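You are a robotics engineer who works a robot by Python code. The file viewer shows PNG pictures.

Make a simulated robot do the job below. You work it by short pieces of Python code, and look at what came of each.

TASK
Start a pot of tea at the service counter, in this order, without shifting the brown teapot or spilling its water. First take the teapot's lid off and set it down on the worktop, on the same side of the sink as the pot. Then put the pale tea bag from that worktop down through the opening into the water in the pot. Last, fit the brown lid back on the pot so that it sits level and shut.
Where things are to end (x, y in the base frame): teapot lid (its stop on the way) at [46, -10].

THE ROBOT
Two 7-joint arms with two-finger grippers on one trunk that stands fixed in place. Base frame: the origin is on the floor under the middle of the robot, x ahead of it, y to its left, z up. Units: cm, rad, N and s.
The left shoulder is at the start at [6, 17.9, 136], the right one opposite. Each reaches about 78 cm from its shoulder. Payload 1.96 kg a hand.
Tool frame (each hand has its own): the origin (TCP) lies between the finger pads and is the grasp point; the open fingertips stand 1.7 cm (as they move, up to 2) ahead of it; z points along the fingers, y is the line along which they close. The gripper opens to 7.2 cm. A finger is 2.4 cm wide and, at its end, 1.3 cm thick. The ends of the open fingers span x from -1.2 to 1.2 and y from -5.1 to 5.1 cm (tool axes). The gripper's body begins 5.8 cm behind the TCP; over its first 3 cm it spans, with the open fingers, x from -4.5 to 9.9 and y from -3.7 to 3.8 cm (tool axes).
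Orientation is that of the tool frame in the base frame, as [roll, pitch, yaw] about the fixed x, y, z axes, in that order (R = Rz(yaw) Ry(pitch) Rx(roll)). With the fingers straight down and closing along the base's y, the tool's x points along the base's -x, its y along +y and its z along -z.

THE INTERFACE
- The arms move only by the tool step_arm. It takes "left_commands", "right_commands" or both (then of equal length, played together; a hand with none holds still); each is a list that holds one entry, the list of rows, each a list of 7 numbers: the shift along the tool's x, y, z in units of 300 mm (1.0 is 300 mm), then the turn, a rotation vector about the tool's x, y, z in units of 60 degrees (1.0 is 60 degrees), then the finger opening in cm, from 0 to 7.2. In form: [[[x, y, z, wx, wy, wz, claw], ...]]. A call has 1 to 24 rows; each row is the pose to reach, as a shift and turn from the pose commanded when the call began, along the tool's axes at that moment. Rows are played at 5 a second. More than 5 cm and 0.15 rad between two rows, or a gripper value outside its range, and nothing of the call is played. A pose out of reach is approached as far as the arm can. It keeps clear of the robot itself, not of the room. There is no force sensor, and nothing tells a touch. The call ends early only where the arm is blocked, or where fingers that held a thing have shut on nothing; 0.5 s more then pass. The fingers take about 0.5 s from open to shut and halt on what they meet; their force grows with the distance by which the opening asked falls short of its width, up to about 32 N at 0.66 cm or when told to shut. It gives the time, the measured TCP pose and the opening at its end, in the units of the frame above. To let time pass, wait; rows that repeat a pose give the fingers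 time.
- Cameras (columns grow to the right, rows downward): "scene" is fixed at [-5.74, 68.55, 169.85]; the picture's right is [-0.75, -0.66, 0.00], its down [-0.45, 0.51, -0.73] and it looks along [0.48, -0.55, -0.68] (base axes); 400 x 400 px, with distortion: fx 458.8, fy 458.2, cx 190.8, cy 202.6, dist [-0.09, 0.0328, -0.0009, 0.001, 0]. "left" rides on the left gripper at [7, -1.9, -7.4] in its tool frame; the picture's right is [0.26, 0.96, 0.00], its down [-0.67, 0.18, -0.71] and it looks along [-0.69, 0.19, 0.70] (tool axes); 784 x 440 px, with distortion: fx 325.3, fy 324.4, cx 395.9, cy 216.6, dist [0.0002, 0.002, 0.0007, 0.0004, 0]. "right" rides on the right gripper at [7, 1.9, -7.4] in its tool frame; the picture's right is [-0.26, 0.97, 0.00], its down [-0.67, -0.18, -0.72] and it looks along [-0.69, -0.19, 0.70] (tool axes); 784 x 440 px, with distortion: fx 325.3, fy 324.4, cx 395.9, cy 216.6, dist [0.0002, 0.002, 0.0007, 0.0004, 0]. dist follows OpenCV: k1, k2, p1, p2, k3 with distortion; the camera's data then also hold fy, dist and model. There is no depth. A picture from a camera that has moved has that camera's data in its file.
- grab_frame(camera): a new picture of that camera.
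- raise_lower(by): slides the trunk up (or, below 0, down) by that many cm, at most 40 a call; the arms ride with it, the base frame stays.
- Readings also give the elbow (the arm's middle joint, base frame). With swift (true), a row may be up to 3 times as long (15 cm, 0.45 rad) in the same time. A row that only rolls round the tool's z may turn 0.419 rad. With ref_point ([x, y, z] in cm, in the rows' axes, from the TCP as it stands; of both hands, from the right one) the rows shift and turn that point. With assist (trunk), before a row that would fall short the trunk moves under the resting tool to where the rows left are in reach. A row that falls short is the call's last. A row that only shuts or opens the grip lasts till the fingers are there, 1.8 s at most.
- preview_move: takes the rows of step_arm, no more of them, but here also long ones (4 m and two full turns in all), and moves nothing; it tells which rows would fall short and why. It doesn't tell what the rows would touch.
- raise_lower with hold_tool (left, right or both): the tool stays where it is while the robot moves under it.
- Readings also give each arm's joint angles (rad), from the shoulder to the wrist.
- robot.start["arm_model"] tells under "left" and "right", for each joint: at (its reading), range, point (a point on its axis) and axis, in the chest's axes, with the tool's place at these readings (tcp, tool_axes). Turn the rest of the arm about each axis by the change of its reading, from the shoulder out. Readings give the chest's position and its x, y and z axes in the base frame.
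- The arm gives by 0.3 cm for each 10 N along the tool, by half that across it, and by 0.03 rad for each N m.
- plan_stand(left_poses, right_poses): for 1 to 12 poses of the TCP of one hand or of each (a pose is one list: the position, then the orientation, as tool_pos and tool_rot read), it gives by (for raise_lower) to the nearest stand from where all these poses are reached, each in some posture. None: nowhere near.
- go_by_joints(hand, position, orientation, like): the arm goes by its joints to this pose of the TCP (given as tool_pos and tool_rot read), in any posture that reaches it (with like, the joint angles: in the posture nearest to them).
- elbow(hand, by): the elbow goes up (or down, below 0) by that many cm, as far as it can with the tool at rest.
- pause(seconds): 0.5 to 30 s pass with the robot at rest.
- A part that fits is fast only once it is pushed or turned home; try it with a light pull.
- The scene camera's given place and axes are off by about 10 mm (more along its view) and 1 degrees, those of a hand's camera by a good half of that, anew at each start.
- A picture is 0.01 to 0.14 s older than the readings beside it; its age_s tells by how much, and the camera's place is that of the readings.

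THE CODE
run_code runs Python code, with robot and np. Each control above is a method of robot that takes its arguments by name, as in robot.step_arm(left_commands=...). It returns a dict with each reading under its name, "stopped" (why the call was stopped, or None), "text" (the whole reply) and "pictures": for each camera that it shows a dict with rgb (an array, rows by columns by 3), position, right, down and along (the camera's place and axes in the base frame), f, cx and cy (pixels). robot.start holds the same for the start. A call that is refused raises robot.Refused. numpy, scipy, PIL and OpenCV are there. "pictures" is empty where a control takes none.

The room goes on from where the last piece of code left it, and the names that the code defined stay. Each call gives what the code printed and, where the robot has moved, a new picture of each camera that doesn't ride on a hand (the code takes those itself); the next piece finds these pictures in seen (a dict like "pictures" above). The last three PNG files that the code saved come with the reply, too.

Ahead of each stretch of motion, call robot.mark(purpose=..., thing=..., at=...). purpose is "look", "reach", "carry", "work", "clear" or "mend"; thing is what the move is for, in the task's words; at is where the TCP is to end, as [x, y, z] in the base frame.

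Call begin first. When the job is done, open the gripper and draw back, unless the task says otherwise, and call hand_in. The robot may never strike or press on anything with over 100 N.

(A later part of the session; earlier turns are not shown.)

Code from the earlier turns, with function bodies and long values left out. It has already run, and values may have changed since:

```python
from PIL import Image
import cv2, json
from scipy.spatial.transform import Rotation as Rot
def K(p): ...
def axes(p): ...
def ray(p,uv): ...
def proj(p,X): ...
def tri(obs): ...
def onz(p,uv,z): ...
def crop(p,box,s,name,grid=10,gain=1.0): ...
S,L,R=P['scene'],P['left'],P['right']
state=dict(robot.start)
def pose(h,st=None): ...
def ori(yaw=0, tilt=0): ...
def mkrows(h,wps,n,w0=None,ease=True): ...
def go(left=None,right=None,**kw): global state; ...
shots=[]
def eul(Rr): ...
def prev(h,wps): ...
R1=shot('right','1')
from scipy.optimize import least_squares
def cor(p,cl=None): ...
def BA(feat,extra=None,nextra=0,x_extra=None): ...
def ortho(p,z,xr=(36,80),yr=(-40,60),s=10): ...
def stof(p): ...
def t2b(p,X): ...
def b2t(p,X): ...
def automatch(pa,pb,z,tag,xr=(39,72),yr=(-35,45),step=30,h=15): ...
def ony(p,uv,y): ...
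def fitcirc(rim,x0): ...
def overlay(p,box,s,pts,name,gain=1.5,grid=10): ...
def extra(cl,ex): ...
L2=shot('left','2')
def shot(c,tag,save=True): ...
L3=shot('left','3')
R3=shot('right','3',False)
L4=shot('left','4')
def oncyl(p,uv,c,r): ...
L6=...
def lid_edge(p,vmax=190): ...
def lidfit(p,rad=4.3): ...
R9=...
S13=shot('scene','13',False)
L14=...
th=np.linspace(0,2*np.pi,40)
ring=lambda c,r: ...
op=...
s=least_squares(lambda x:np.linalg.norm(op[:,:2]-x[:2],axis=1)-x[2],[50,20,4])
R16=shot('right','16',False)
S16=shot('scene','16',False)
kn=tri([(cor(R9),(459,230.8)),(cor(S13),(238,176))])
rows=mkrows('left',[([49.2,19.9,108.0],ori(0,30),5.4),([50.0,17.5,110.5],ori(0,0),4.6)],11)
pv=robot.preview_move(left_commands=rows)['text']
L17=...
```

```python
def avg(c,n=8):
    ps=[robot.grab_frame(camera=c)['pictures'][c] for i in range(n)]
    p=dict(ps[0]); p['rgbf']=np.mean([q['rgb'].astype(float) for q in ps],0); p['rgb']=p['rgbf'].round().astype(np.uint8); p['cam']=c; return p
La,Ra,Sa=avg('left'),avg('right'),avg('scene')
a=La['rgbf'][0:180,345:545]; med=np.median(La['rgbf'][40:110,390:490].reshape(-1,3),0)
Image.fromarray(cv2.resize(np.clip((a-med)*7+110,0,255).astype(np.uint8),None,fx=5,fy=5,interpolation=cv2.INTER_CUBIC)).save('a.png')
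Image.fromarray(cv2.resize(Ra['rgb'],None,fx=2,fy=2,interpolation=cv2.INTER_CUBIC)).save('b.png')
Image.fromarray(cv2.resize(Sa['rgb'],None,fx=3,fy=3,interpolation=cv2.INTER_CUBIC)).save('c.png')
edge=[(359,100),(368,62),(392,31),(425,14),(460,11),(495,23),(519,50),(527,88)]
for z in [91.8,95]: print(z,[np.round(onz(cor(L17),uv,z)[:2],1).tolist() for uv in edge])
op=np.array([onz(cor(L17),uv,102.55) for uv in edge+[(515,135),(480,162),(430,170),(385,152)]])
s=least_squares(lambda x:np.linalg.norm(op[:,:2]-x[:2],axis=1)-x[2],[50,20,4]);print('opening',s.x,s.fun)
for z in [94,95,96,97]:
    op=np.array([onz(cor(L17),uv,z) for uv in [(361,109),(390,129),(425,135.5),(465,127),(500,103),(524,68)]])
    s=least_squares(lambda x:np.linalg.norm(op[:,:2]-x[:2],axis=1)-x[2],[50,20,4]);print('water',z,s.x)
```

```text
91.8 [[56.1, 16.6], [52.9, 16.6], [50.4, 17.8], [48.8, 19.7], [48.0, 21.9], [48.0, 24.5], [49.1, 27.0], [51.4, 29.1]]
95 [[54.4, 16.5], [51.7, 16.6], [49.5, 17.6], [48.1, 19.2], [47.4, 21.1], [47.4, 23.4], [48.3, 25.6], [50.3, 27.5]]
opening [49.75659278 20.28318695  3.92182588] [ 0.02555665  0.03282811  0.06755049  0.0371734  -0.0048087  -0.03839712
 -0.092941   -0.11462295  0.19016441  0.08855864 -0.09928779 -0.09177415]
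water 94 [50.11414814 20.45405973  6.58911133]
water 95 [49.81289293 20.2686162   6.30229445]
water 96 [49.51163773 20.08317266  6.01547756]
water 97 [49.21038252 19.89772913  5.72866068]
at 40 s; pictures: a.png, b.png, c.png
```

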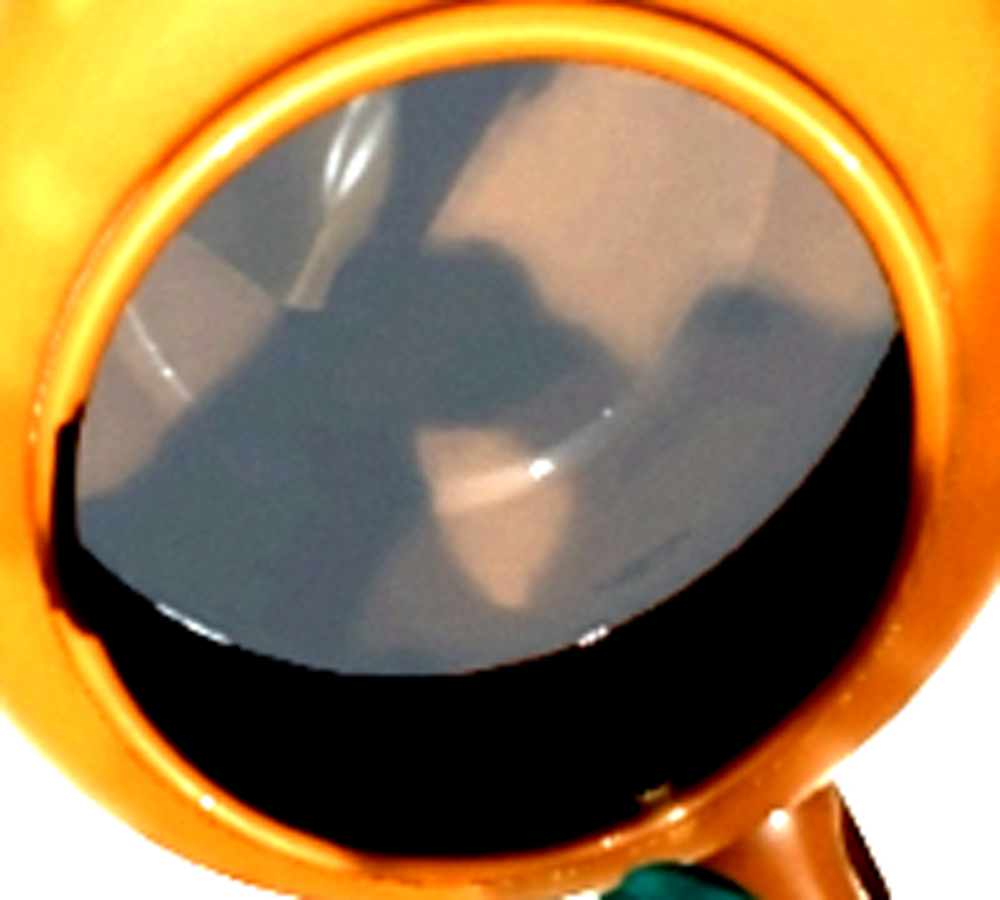

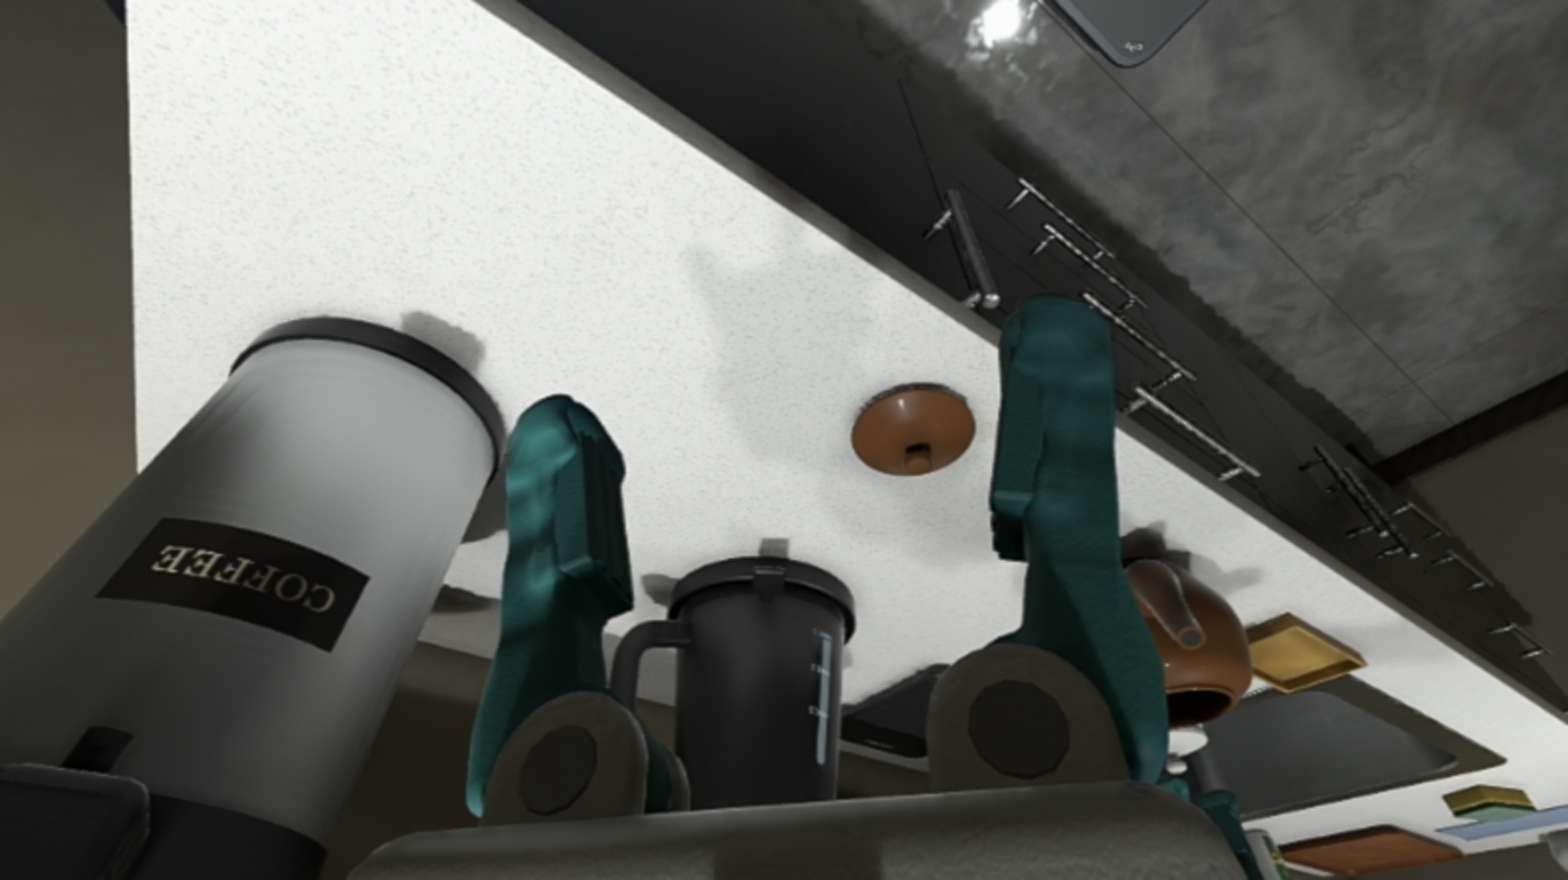

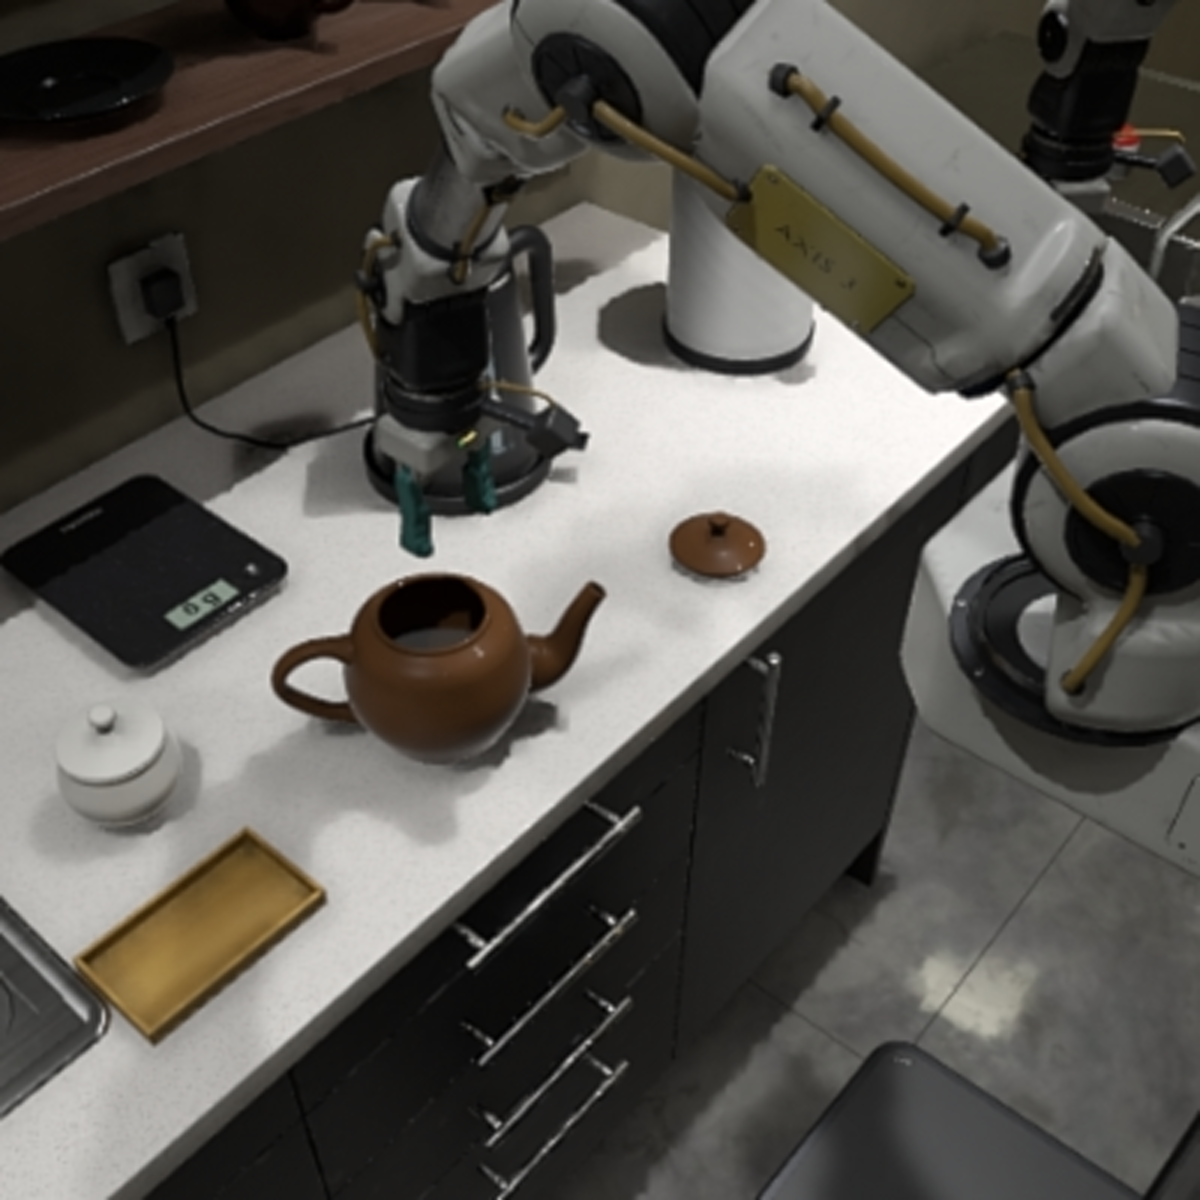

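```python
rows=mkrows('left',[([49.0,9,110],ori(0),4.4),([47.5,0,107.5],ori(0),4.2),([46.3,-8,102.8],ori(0),4.0),([46.1,-10.05,98.3],ori(0),4.0)],13)
pv=robot.preview_move(left_commands=rows)['text'];print(pv)
if 'every row' in pv:
    go(rows)
    L18=shot('left','18');R18=shot('right','18',False)
    crop(L18,(270,0,520,220),4,'b.png',gain=1.7); print(L18['position'])
```

```text
every row is in reach
t: 43.1
left_tool_pos: [46.07, -9.97, 98.16]
left_tool_rot: [3.14, -0.002, 3.138]
left_width: 3.96
left_joint angles: [-0.363, 1.344, 0.384, 1.192, -0.595, 0.712, 0.922]
left_elbow: [30.81, 7.27, 138.94]
right_tool_pos: [30.91, -31.12, 115.93]
right_tool_rot: [3.14, 0.003, -2.269]
right_width: 7.19
right_joint angles: [0.279, 0.274, -0.216, 2.391, 0.127, 0.485, -1.473]
right_elbow: [15.93, -21.74, 160.84]
left joints allow a turn about the tool's z of: [4.189, -2.793]
trunk travel left (down, up): [-90.5, 8.5]
chest position: [0.23, -0.12, 135.92]
chest axes: [[1.0, 0.0, -0.0018], [0.0, 1.0, 0.0011], [0.0018, -0.0011, 1.0]]
[ 39.23 -11.92 105.65]
at 43 s; pictures: scene, left_18.png, b.png
```

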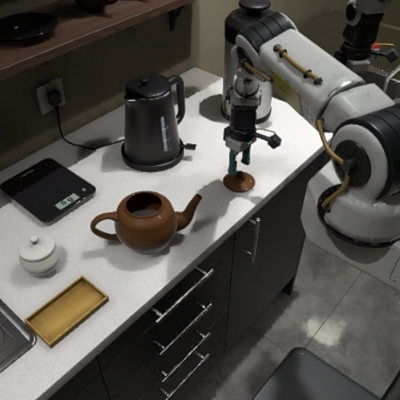

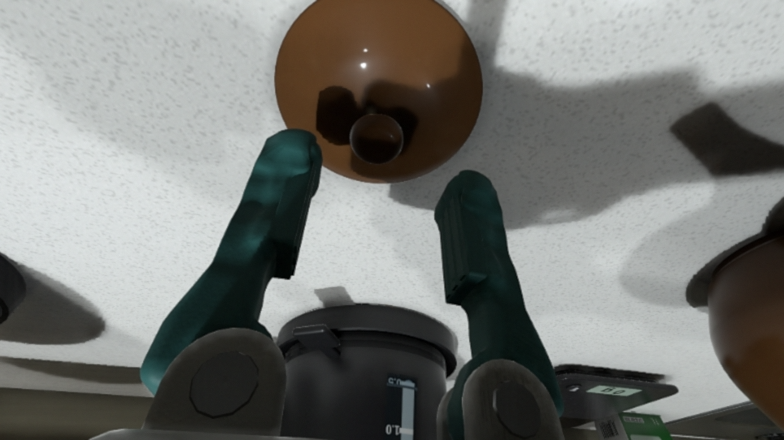

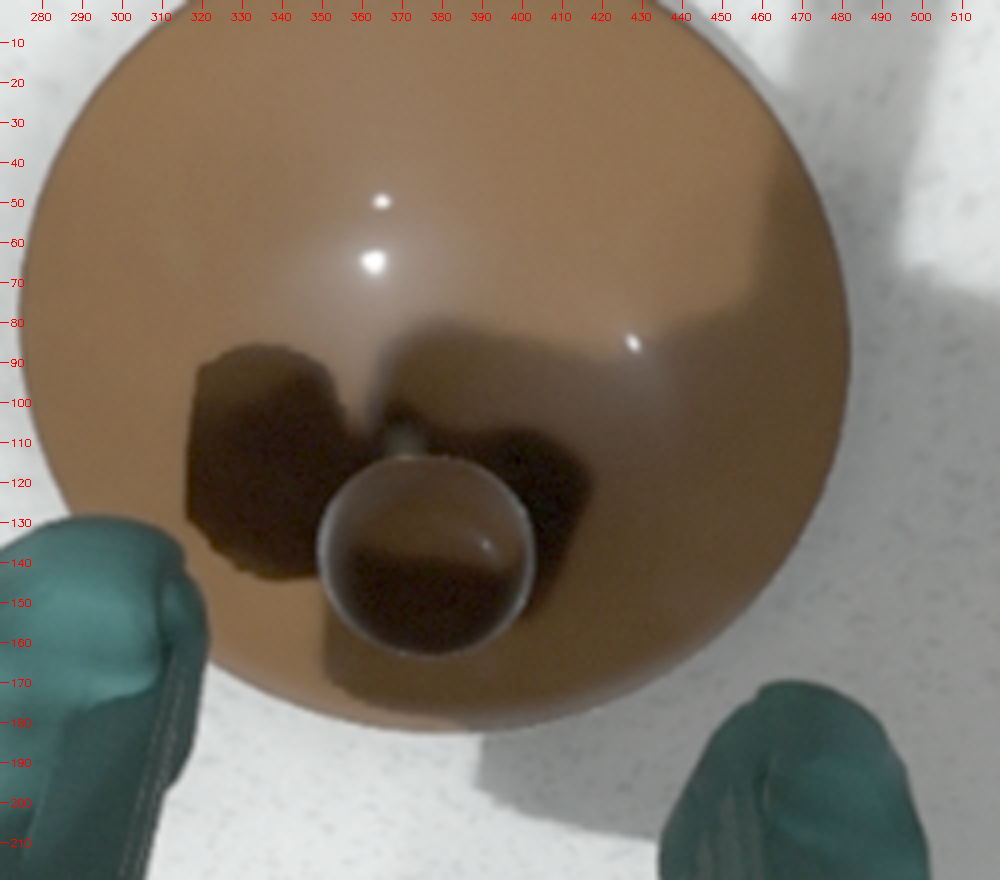

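```python
ls=[s['p'] for s in shots if s['cam']=='left']
cp=np.array([b2t(p,p['position']) for p in ls]); print(cp.mean(0),cp.std(0))
cR=Rot.concatenate([pose('left',stof(p))[1].inv()*Rot.from_matrix(axes(p)) for p in ls]).mean().as_matrix()
TC=dict(L); TC['position']=cp.mean(0); TC['right'],TC['down'],TC['along']=cR.T; TC=cor(TC)
def lidtool(E,rad=4.27,free=True):
    rs=[ray(TC,tuple(map(float,uv))) for uv in E]
    def f(x):
        n=np.array([x[3],x[4],1.]);return [np.linalg.norm(o+d*((x[:3]-o)@n)/(d@n)-x[:3])-rad for o,d in rs]+([] if free else [x[3]*100,x[4]*100])
    s=least_squares(f,[0,0,4,0,0],loss='soft_l1',f_scale=0.02); return np.round(s.x,3),np.std(s.fun)
print('held',lidtool(lid_edge(L6),free=False),'knob',onz(TC,(380.5,205),0.42))
E=lid_edge(L18); E=E[(E[:,1]>3)&(E[:,1]<120)]; E=np.vstack([E,[(470,128),(440,165),(390,182),(345,176)]])
c18,e=lidtool(E,free=False); k18=onz(TC,(376.3,138.5),c18[2]-2.8); print(c18,e,'knob',k18)
print('L3 knob',onz(TC,(379,196.5),0.87))
o,Rr=pose('left'); tgt=o+Rr.apply([k18[0],k18[1],c18[2]-3.45]); print(tgt)
if np.linalg.norm(tgt-[46.1,-10.05,95.2])<0.6:
    go(mkrows('left',[(tgt,ori(0),3.0)],5))
    L19=shot('left','19'); E=lid_edge(L19); print(lidtool(E[E[:,1]<120],free=False))
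```

```text
[ 6.97909173 -1.96706542 -7.45532952] [0.08069769 0.06060983 0.09499573]
held (array([-0.063,  0.056,  3.176, -0.   , -0.   ]), np.float64(0.010463815353536864)) knob [0.01595762 0.02435842 0.42      ]
[ 0.119 -0.3    6.368 -0.     0.   ] 0.018881517217956716 knob [ 0.25591794 -0.31327803  3.568     ]
L3 knob [-0.06282709 -0.02221803  0.87      ]
[ 45.80713848 -10.27768789  95.24202243]
t: 44.5
left_tool_pos: [45.95, -10.33, 95.28]
left_tool_rot: [-3.139, 0.002, -3.136]
left_width: 2.97
left_joint angles: [-0.391, 1.436, 0.368, 1.11, -0.593, 0.689, 0.925]
left_elbow: [30.77, 6.3, 136.49]
right_tool_pos: [30.92, -31.13, 115.93]
right_tool_rot: [3.14, 0.003, -2.269]
right_width: 7.19
right_joint angles: [0.279, 0.274, -0.216, 2.391, 0.127, 0.485, -1.473]
right_elbow: [15.93, -21.74, 160.84]
left joints allow a turn about the tool's z of: [4.189, -2.793]
trunk travel left (down, up): [-90.5, 8.5]
chest position: [0.24, -0.13, 135.92]
chest axes: [[1.0, 0.0, -0.0018], [0.0, 1.0, 0.0011], [0.0018, -0.0011, 1.0]]
(array([-0.164,  0.123,  3.496, -0.   ,  0.   ]), np.float64(0.008366432621593218))
at 44 s; pictures: scene, left_19.png
```

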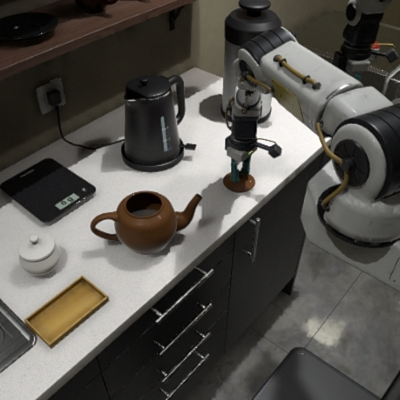

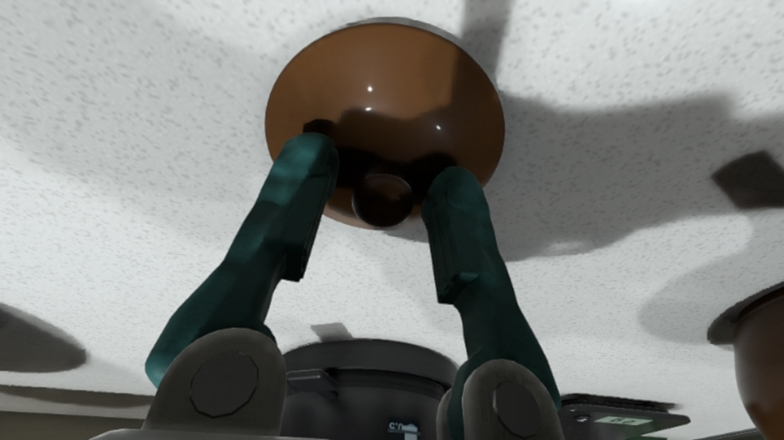

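```python
d=np.array([-0.08,0.07,0.2])/30
go([[[*(d*0.7),0,0,0,2.5],[*d,0,0,0,2.0],[*d,0,0,0,1.3]]])
L20=shot('left','20',False); E=lid_edge(L20); print(lidtool(E[E[:,1]<120],free=False))
robot.mark(purpose='carry',thing='teapot lid',at=[49.75,20.15,105.9])
rows=mkrows('left',[([46.1,-10.1,97.5],ori(0),1.3),([46.4,-7.5,103],ori(0),1.3),([47.6,1,108.8],ori(0),1.3),([49.0,11,110.6],ori(0),1.3),([49.65,18.3,109.8],ori(0),1.3),([49.72,20.13,108.0],ori(0),1.3)],19)
pv=robot.preview_move(left_commands=rows)['text'];print(pv)
if 'every row' in pv and 1.45<state['left_width']<1.9:
    go(rows)
    L21=shot('left','21');R21=shot('right','21',False);S21=shot('scene','21',False)
    crop(R21,(560,300,680,420),8,'b.png',gain=1.7);crop(L21,(220,0,560,250),4,'c.png',gain=1.7,grid=20);
```

```text
t: 45.7
left_tool_pos: [45.83, -10.37, 95.14]
left_tool_rot: [3.141, -0.001, -3.138]
left_width: 1.68
left_joint angles: [-0.393, 1.445, 0.368, 1.1, -0.592, 0.696, 0.92]
left_elbow: [30.44, 6.48, 136.02]
right_tool_pos: [30.92, -31.13, 115.93]
right_tool_rot: [3.14, 0.003, -2.269]
right_width: 7.19
right_joint angles: [0.279, 0.274, -0.216, 2.391, 0.127, 0.485, -1.473]
right_elbow: [15.93, -21.74, 160.84]
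left joints allow a turn about the tool's z of: [4.189, -2.793]
trunk travel left (down, up): [-90.5, 8.5]
chest position: [0.24, -0.12, 135.92]
chest axes: [[1.0, 0.0, -0.0019], [0.0, 1.0, 0.0011], [0.0019, -0.0011, 1.0]]
(array([-0.12 ,  0.056,  3.23 , -0.   ,  0.   ]), np.float64(0.007786278375795555))
every row is in reach
t: 50.1
left_tool_pos: [49.87, 20.32, 107.96]
left_tool_rot: [-3.14, 0.003, 3.141]
left_width: 1.66
left_joint angles: [0.396, 0.935, 0.429, 1.658, -0.565, 0.67, 0.328]
left_elbow: [28.22, 25.61, 149.54]
right_tool_pos: [30.97, -31.11, 116.08]
right_tool_rot: [3.14, 0.001, -2.269]
right_width: 7.19
right_joint angles: [0.279, 0.274, -0.216, 2.391, 0.127, 0.485, -1.475]
right_elbow: [15.83, -21.7, 160.98]
left joints allow a turn about the tool's z of: [3.665, -3.665]
trunk travel left (down, up): [-90.5, 8.5]
chest position: [0.28, 0.0, 135.92]
chest axes: [[1.0, 0.0, -0.0019], [0.0, 1.0, 0.0001], [0.0019, -0.0001, 1.0]]
at 50 s; pictures: scene, left_21.png, b.png, c.png
```

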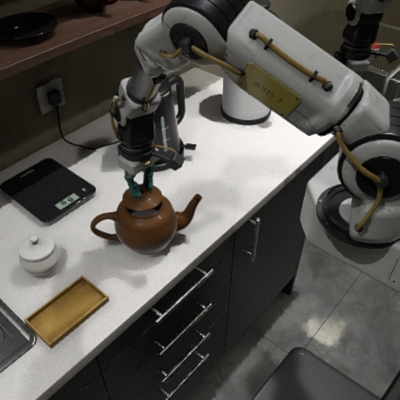

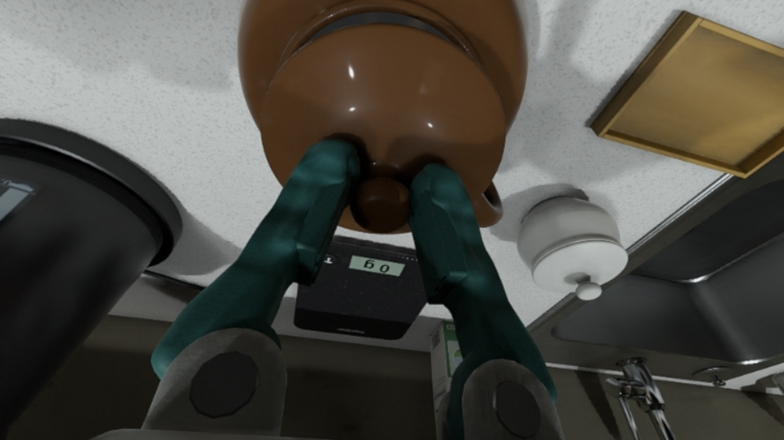

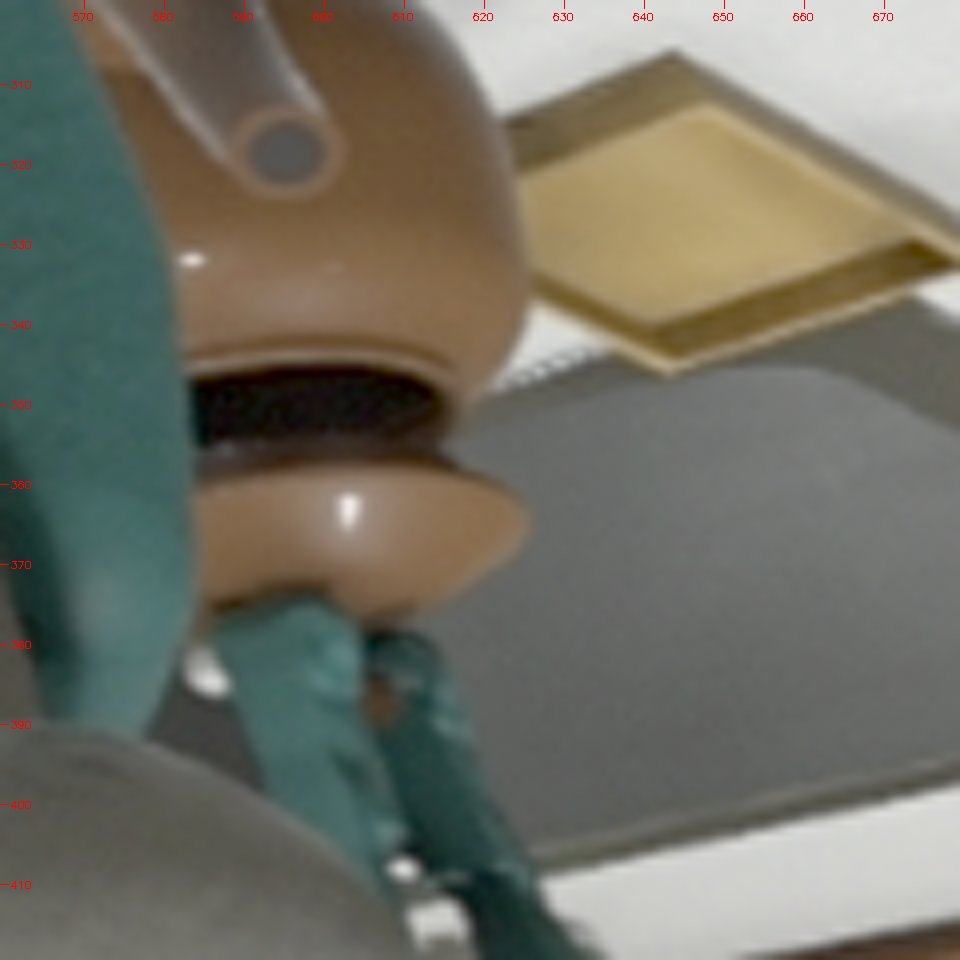

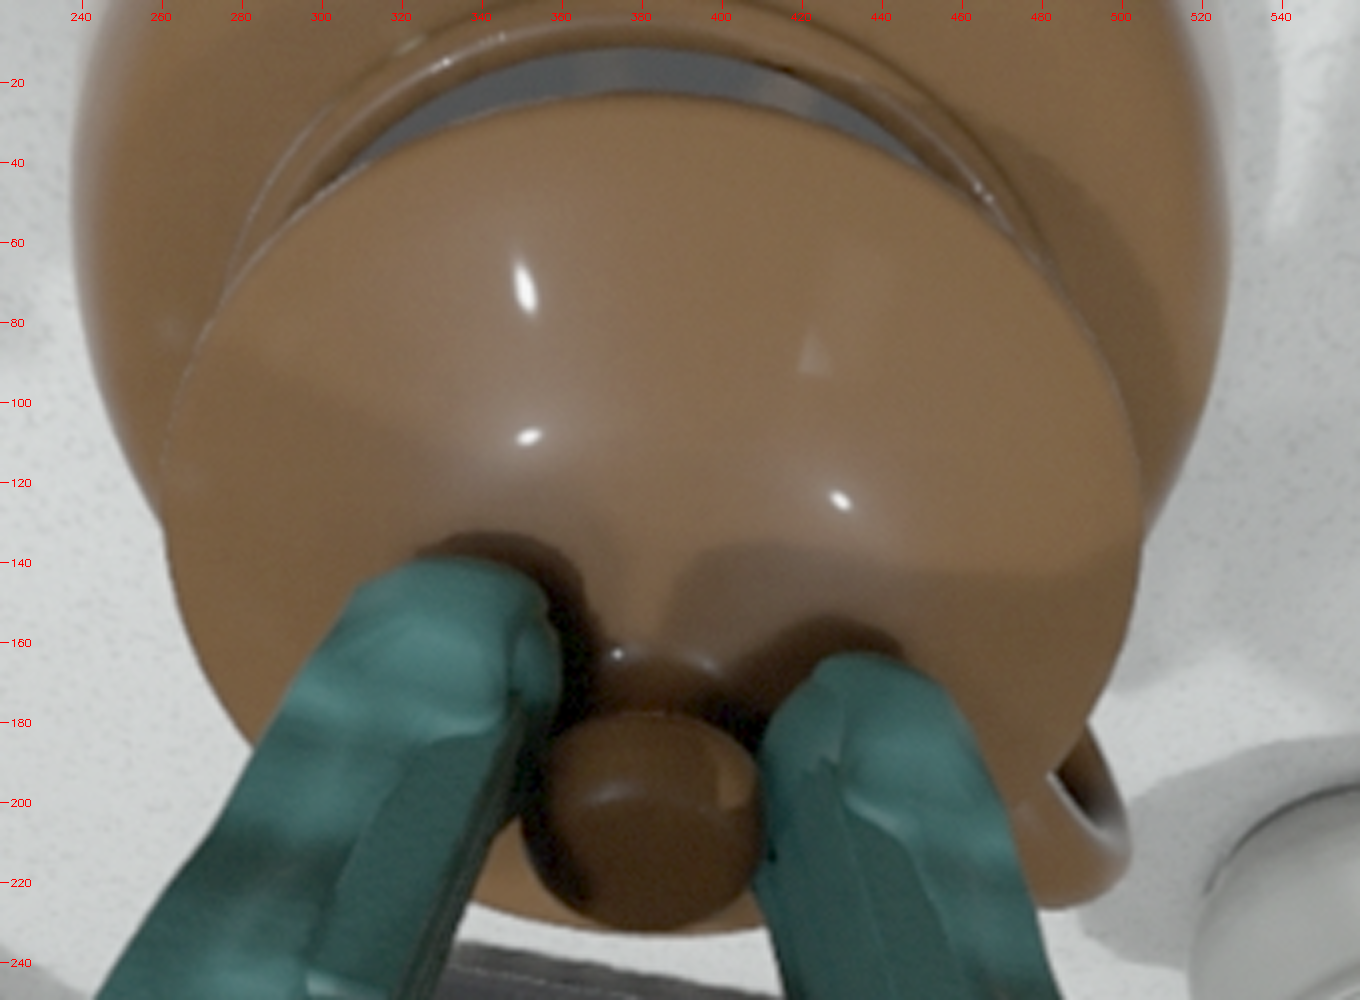

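```python
lidE=[(260,125),(265,93),(280,68),(310,42),(345,26.5),(380,22.5),(415,27),(450,41),(480,66),(498,94),(505,130),(500,162),(265,157)]
cl,e=lidtool(lidE,free=False); print('lid',cl,e, lidtool(lidE))
inner=[(313,36),(330,24),(355,14),(380,11),(405,14),(430,24),(448,37)]
for z in [5.3,5.45,5.6]:
    pts=np.array([onz(TC,uv,z) for uv in inner])
    for r in [3.8,3.9]:
        s=least_squares(lambda x:np.linalg.norm(pts[:,:2]-x,axis=1)-r,[0,0]); print(z,r,np.round(s.x,2),np.round(np.std(s.fun),3))
def sil(p,v0,v1):
    a=p['rgb'].astype(float); q=(a[...,0]-a[...,2])/(a.sum(2)+10); g=a.mean(2); out=[]
    for v in range(v0,v1,6):
        for sgn in (-1,1):
            u=385
            while not (q[v,u]<0.03 and g[v,u]>95 and g[v,u+sgn*8]>95 and abs(u-385)>90): u+=sgn
            out.append((u-sgn*0.5,v))
    return out
def sphfit(p,v0,v1,shape=None,zc=None):
    rs=[ray(TC,tuple(map(float,uv))) for uv in sil(p,v0,v1)]; o,Rr=pose('left',stof(p))
    rs=[(Rr.apply(a),Rr.apply(d)) for a,d in rs]
    def f(x):
        c=np.r_[x[:2],97.6-o[2]]; return [np.linalg.norm(np.cross(c-a,d))-x[2] for a,d in rs]
    s=least_squares(f,[0,0,7],loss='soft_l1',f_scale=0.03); return np.round(s.x,2),np.round(s.x[:2]+o[:2],2),round(np.std(s.fun),3)
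for nm,p in [('L2',L2),('L3',L3),('L4',L4),('L21',L21)]: print(nm,sphfit(p,2,118))
print('L3 lid',lidtool([(262,110),(270,80),(292,51),(320,32),(350,22),(380,19),(420,25),(463,50),(485,72),(498,100),(501,125)],free=False))
```

```text
lid [-0.027  0.038  3.04  -0.    -0.   ] 0.011281983835162322 (array([-0.035,  0.05 ,  3.032, -0.015, -0.008]), np.float64(0.008511302441582033))
5.3 3.8 [ 0.13 -0.1 ] 0.004
5.3 3.9 [ 0.02 -0.07] 0.008
5.45 3.8 [ 0.1 -0.1] 0.007
5.45 3.9 [-0.01 -0.07] 0.005
5.6 3.8 [ 0.06 -0.09] 0.01
5.6 3.9 [-0.04 -0.06] 0.004
L2 (array([0.51, 0.41, 6.91]), array([50.34, 20.19]), np.float64(0.031))
L3 (array([0.71, 0.09, 7.01]), array([50.43, 20.26]), np.float64(0.029))
L4 (array([ 0.53, -0.03,  6.95]), array([50.41, 20.28]), np.float64(0.029))
L21 (array([ 0.47, -0.05,  6.94]), array([50.34, 20.27]), np.float64(0.029))
L3 lid (array([-0.051, -0.009,  3.404,  0.   , -0.   ]), np.float64(0.011523537633738822))
at 50 s; pictures: none, as the robot has not moved
```

```python
o,_=pose('left')
xy=o[:2]+[-0.13,-0.15]
robot.mark(purpose='carry',thing='teapot lid',at=[float(xy[0]),float(xy[1]),105.85])
go(mkrows('left',[([*xy,107.2],ori(0),1.3),([*xy,105.85],ori(0),1.3)],7))
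L22=shot('left','22');R22=shot('right','22',False);S22=shot('scene','22',False)
Image.fromarray(np.hstack([crop(p,(570,310,640,400),9,None,gain=1.7) for p in (R3,R22)])).save('b.png');crop(L22,(220,0,560,250),4,'c.png',gain=1.7,grid=20);
```

```text
t: 51.7
left_tool_pos: [49.52, 20.14, 105.89]
left_tool_rot: [3.141, 0.003, 3.141]
left_width: 1.66
left_joint angles: [0.374, 0.983, 0.401, 1.642, -0.579, 0.634, 0.342]
left_elbow: [28.92, 25.47, 148.33]
right_tool_pos: [30.96, -31.12, 116.08]
right_tool_rot: [3.14, 0.001, -2.269]
right_width: 7.19
right_joint angles: [0.279, 0.274, -0.216, 2.391, 0.127, 0.485, -1.475]
right_elbow: [15.83, -21.7, 160.98]
left joints allow a turn about the tool's z of: [3.665, -3.665]
trunk travel left (down, up): [-90.5, 8.5]
chest position: [0.27, -0.01, 135.93]
chest axes: [[1.0, 0.0, -0.0018], [0.0, 1.0, 0.0002], [0.0018, -0.0002, 1.0]]
at 52 s; pictures: scene, left_22.png, b.png, c.png
```

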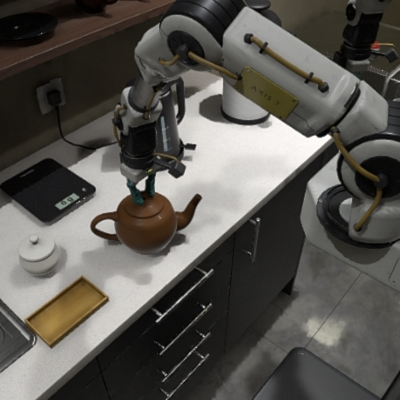

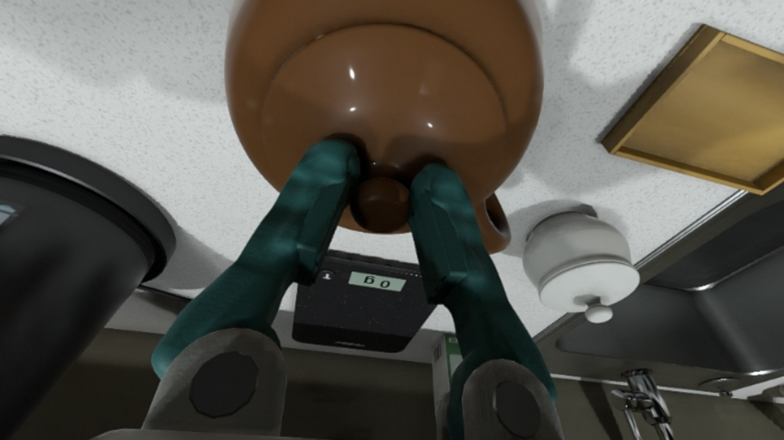

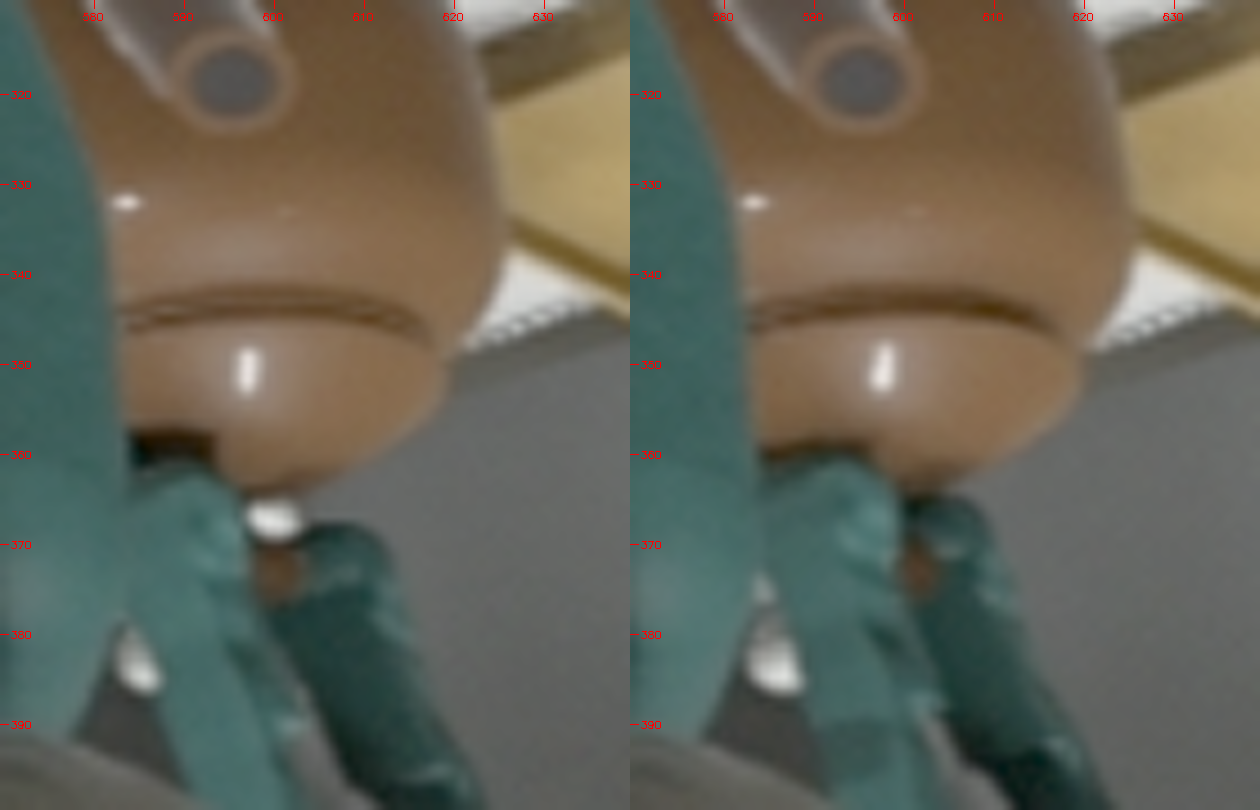

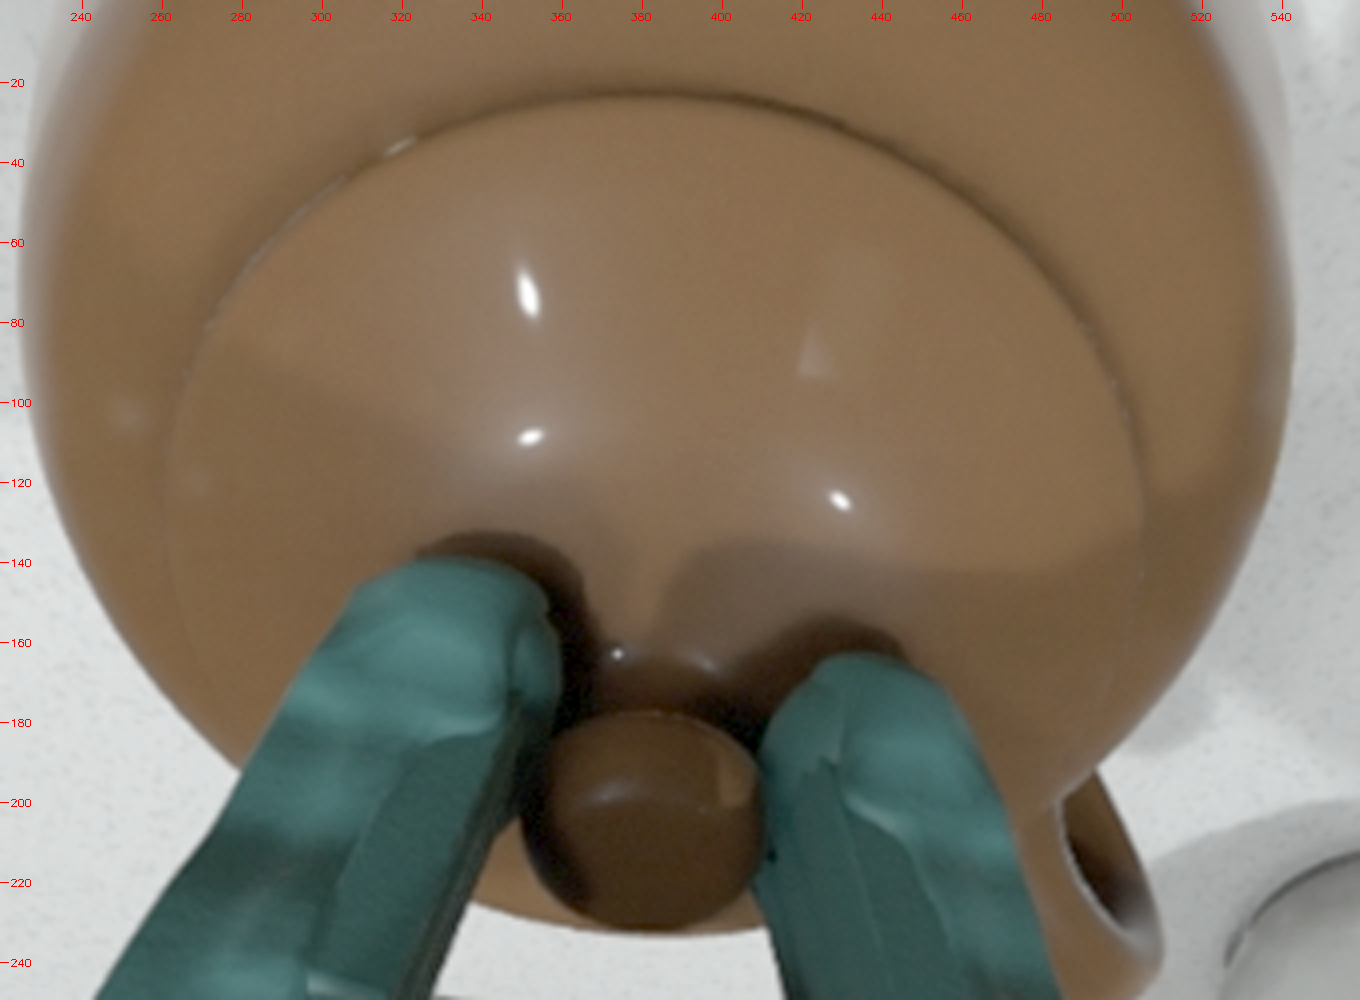

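```python
robot.mark(purpose='work',thing='teapot lid',at=[49.68,20.2,105.7])
go([[[-0.13/30,0.06/30,0.03/30,0,0,0,1.3],[-0.14/30,0.07/30,0.22/30,0,0,0,1.3]]])
L23=shot('left','23',False)
robot.mark(purpose='clear',thing='teapot lid',at=[38,24,118])
go([[[0,0,-0.1/30,0,0,0,2.3],[0,0,-0.3/30,0,0,0,4.0]]])
L24=shot('left','24',False);R24=shot('right','24',False)
Image.fromarray(np.hstack([crop(p,(570,310,640,400),9,None,gain=1.7) for p in (R3,R24)])).save('b.png');crop(L24,(220,0,560,250),4,'c.png',gain=1.7,grid=20);
```

```text
t: 52.4
left_tool_pos: [49.54, 20.14, 105.88]
left_tool_rot: [-3.14, 0.001, 3.141]
left_width: 1.66
left_joint angles: [0.374, 0.991, 0.403, 1.632, -0.578, 0.641, 0.337]
left_elbow: [29.08, 25.31, 148.16]
right_tool_pos: [30.8, -31.17, 116.0]
right_tool_rot: [3.14, 0.003, -2.269]
right_width: 7.19
right_joint angles: [0.279, 0.276, -0.216, 2.389, 0.129, 0.485, -1.475]
right_elbow: [16.25, -21.63, 161.19]
left joints allow a turn about the tool's z of: [3.665, -3.665]
trunk travel left (down, up): [-90.5, 8.5]
chest position: [0.13, -0.25, 135.97]
chest axes: [[1.0, 0.0, -0.0007], [0.0, 1.0, 0.0008], [0.0007, -0.0008, 1.0]]
t: 53.9
left_tool_pos: [49.97, 20.19, 105.91]
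left_tool_rot: [-3.142, -0.003, 3.139]
left_width: 4.02
left_joint angles: [0.374, 0.99, 0.403, 1.63, -0.578, 0.642, 0.335]
left_elbow: [29.02, 25.26, 148.21]
right_tool_pos: [31.1, -31.09, 116.01]
right_tool_rot: [3.14, 0.001, -2.269]
right_width: 7.19
right_joint angles: [0.279, 0.274, -0.216, 2.391, 0.127, 0.485, -1.475]
right_elbow: [15.95, -21.54, 161.08]
left joints allow a turn about the tool's z of: [3.665, -3.665]
trunk travel left (down, up): [-90.5, 8.5]
chest position: [0.22, 0.09, 136.0]
chest axes: [[1.0, 0.0, -0.0021], [0.0, 1.0, 0.0], [0.0021, 0.0, 1.0]]
at 54 s; pictures: scene, b.png, c.png
```

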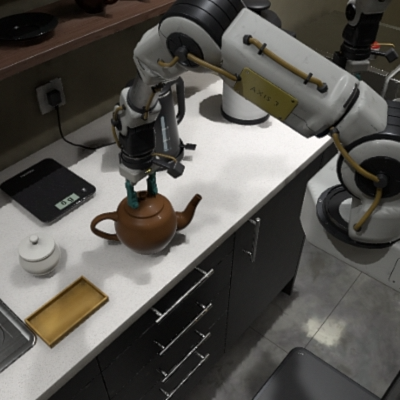

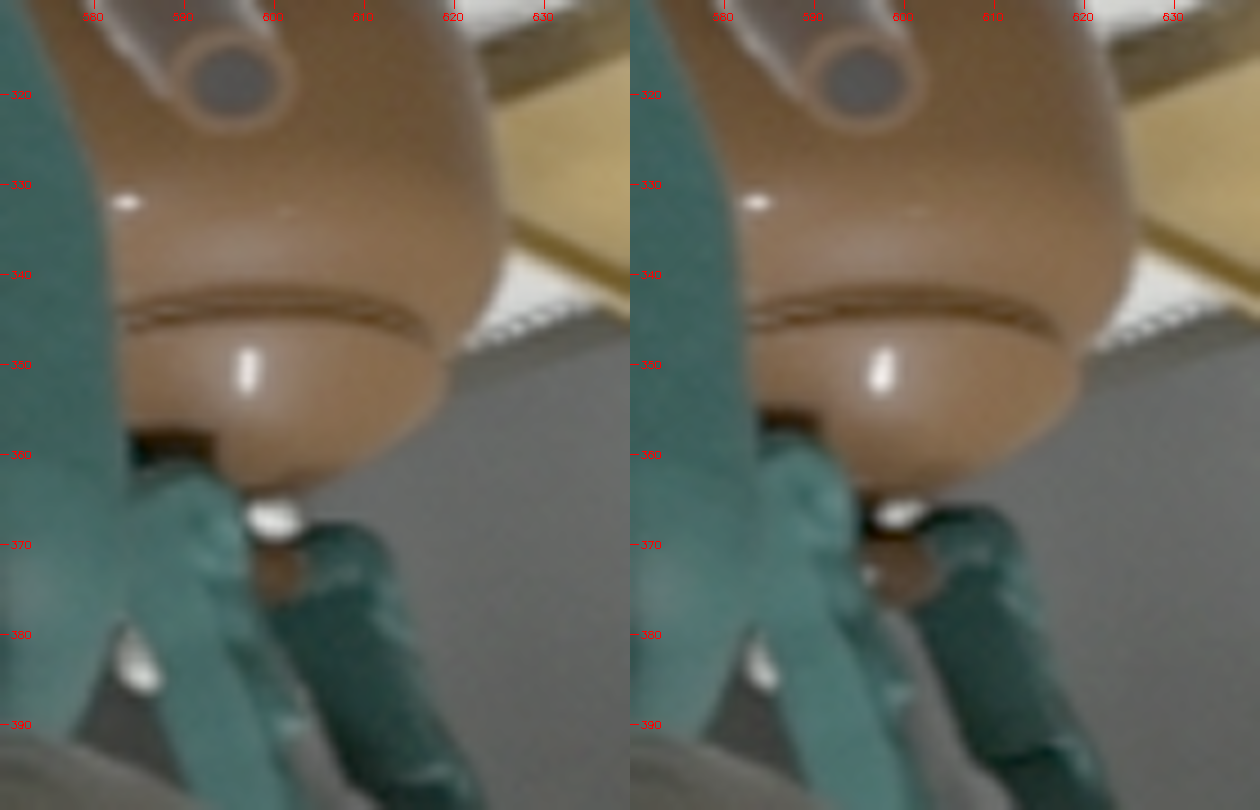

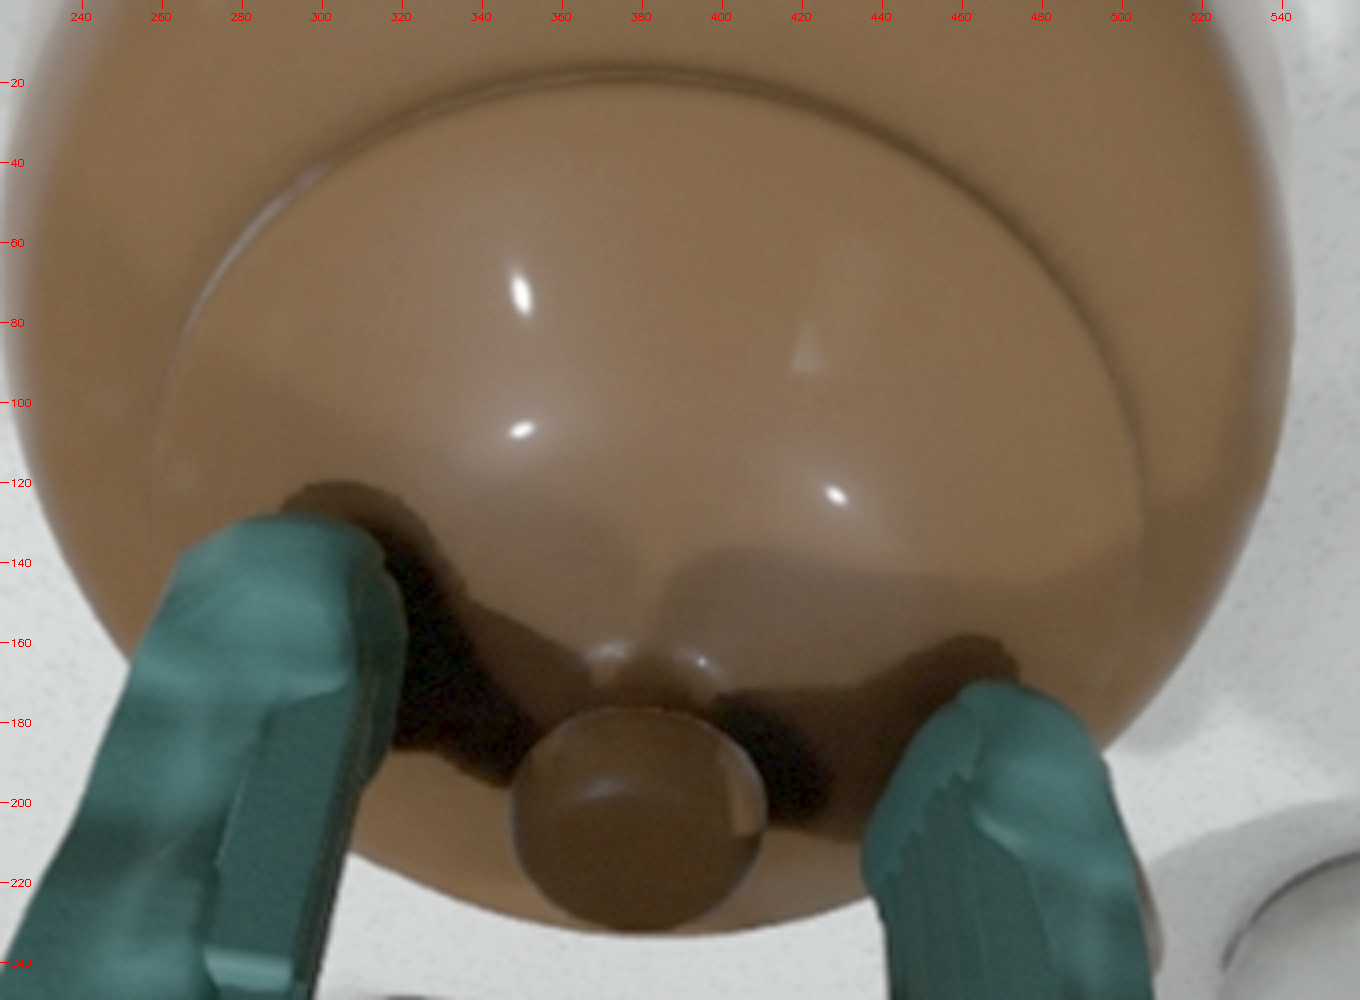

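```python
robot.mark(purpose='clear',thing='teapot lid',at=[39,23,119])
go(mkrows('left',[([49.7,20.2,109.5],ori(0),4.8),([45.5,21.2,115],ori(0),6.4),([39,23,119],ori(0),7.2)],11))
L25=shot('left','25');R25=shot('right','25',False);S25=shot('scene','25',False)
Image.fromarray(np.hstack([crop(p,(570,300,640,390),9,None,gain=1.7) for p in (R1,R25)])).save('b.png')
Image.fromarray(np.vstack([crop(p,(80,175,220,260),8,None,gain=1.5) for p in (S,S25)])).save('c.png')
```

```text
t: 56.7
left_tool_pos: [38.87, 23.03, 119.01]
left_tool_rot: [3.142, 0.007, 3.139]
left_width: 7.2
left_joint angles: [0.75, 0.363, 0.637, 2.194, -0.344, 0.672, 0.122]
left_elbow: [16.3, 24.69, 160.41]
right_tool_pos: [31.08, -31.09, 116.01]
right_tool_rot: [3.14, 0.001, -2.269]
right_width: 7.19
right_joint angles: [0.278, 0.274, -0.218, 2.388, 0.127, 0.489, -1.471]
right_elbow: [15.94, -21.5, 160.99]
left joints allow a turn about the tool's z of: [3.491, -3.142]
trunk travel left (down, up): [-90.5, 8.5]
chest position: [0.15, 0.01, 135.9]
chest axes: [[1.0, 0.0, -0.0014], [0.0, 1.0, 0.0001], [0.0014, -0.0001, 1.0]]
at 57 s; pictures: scene, left_25.png, b.png, c.png
```

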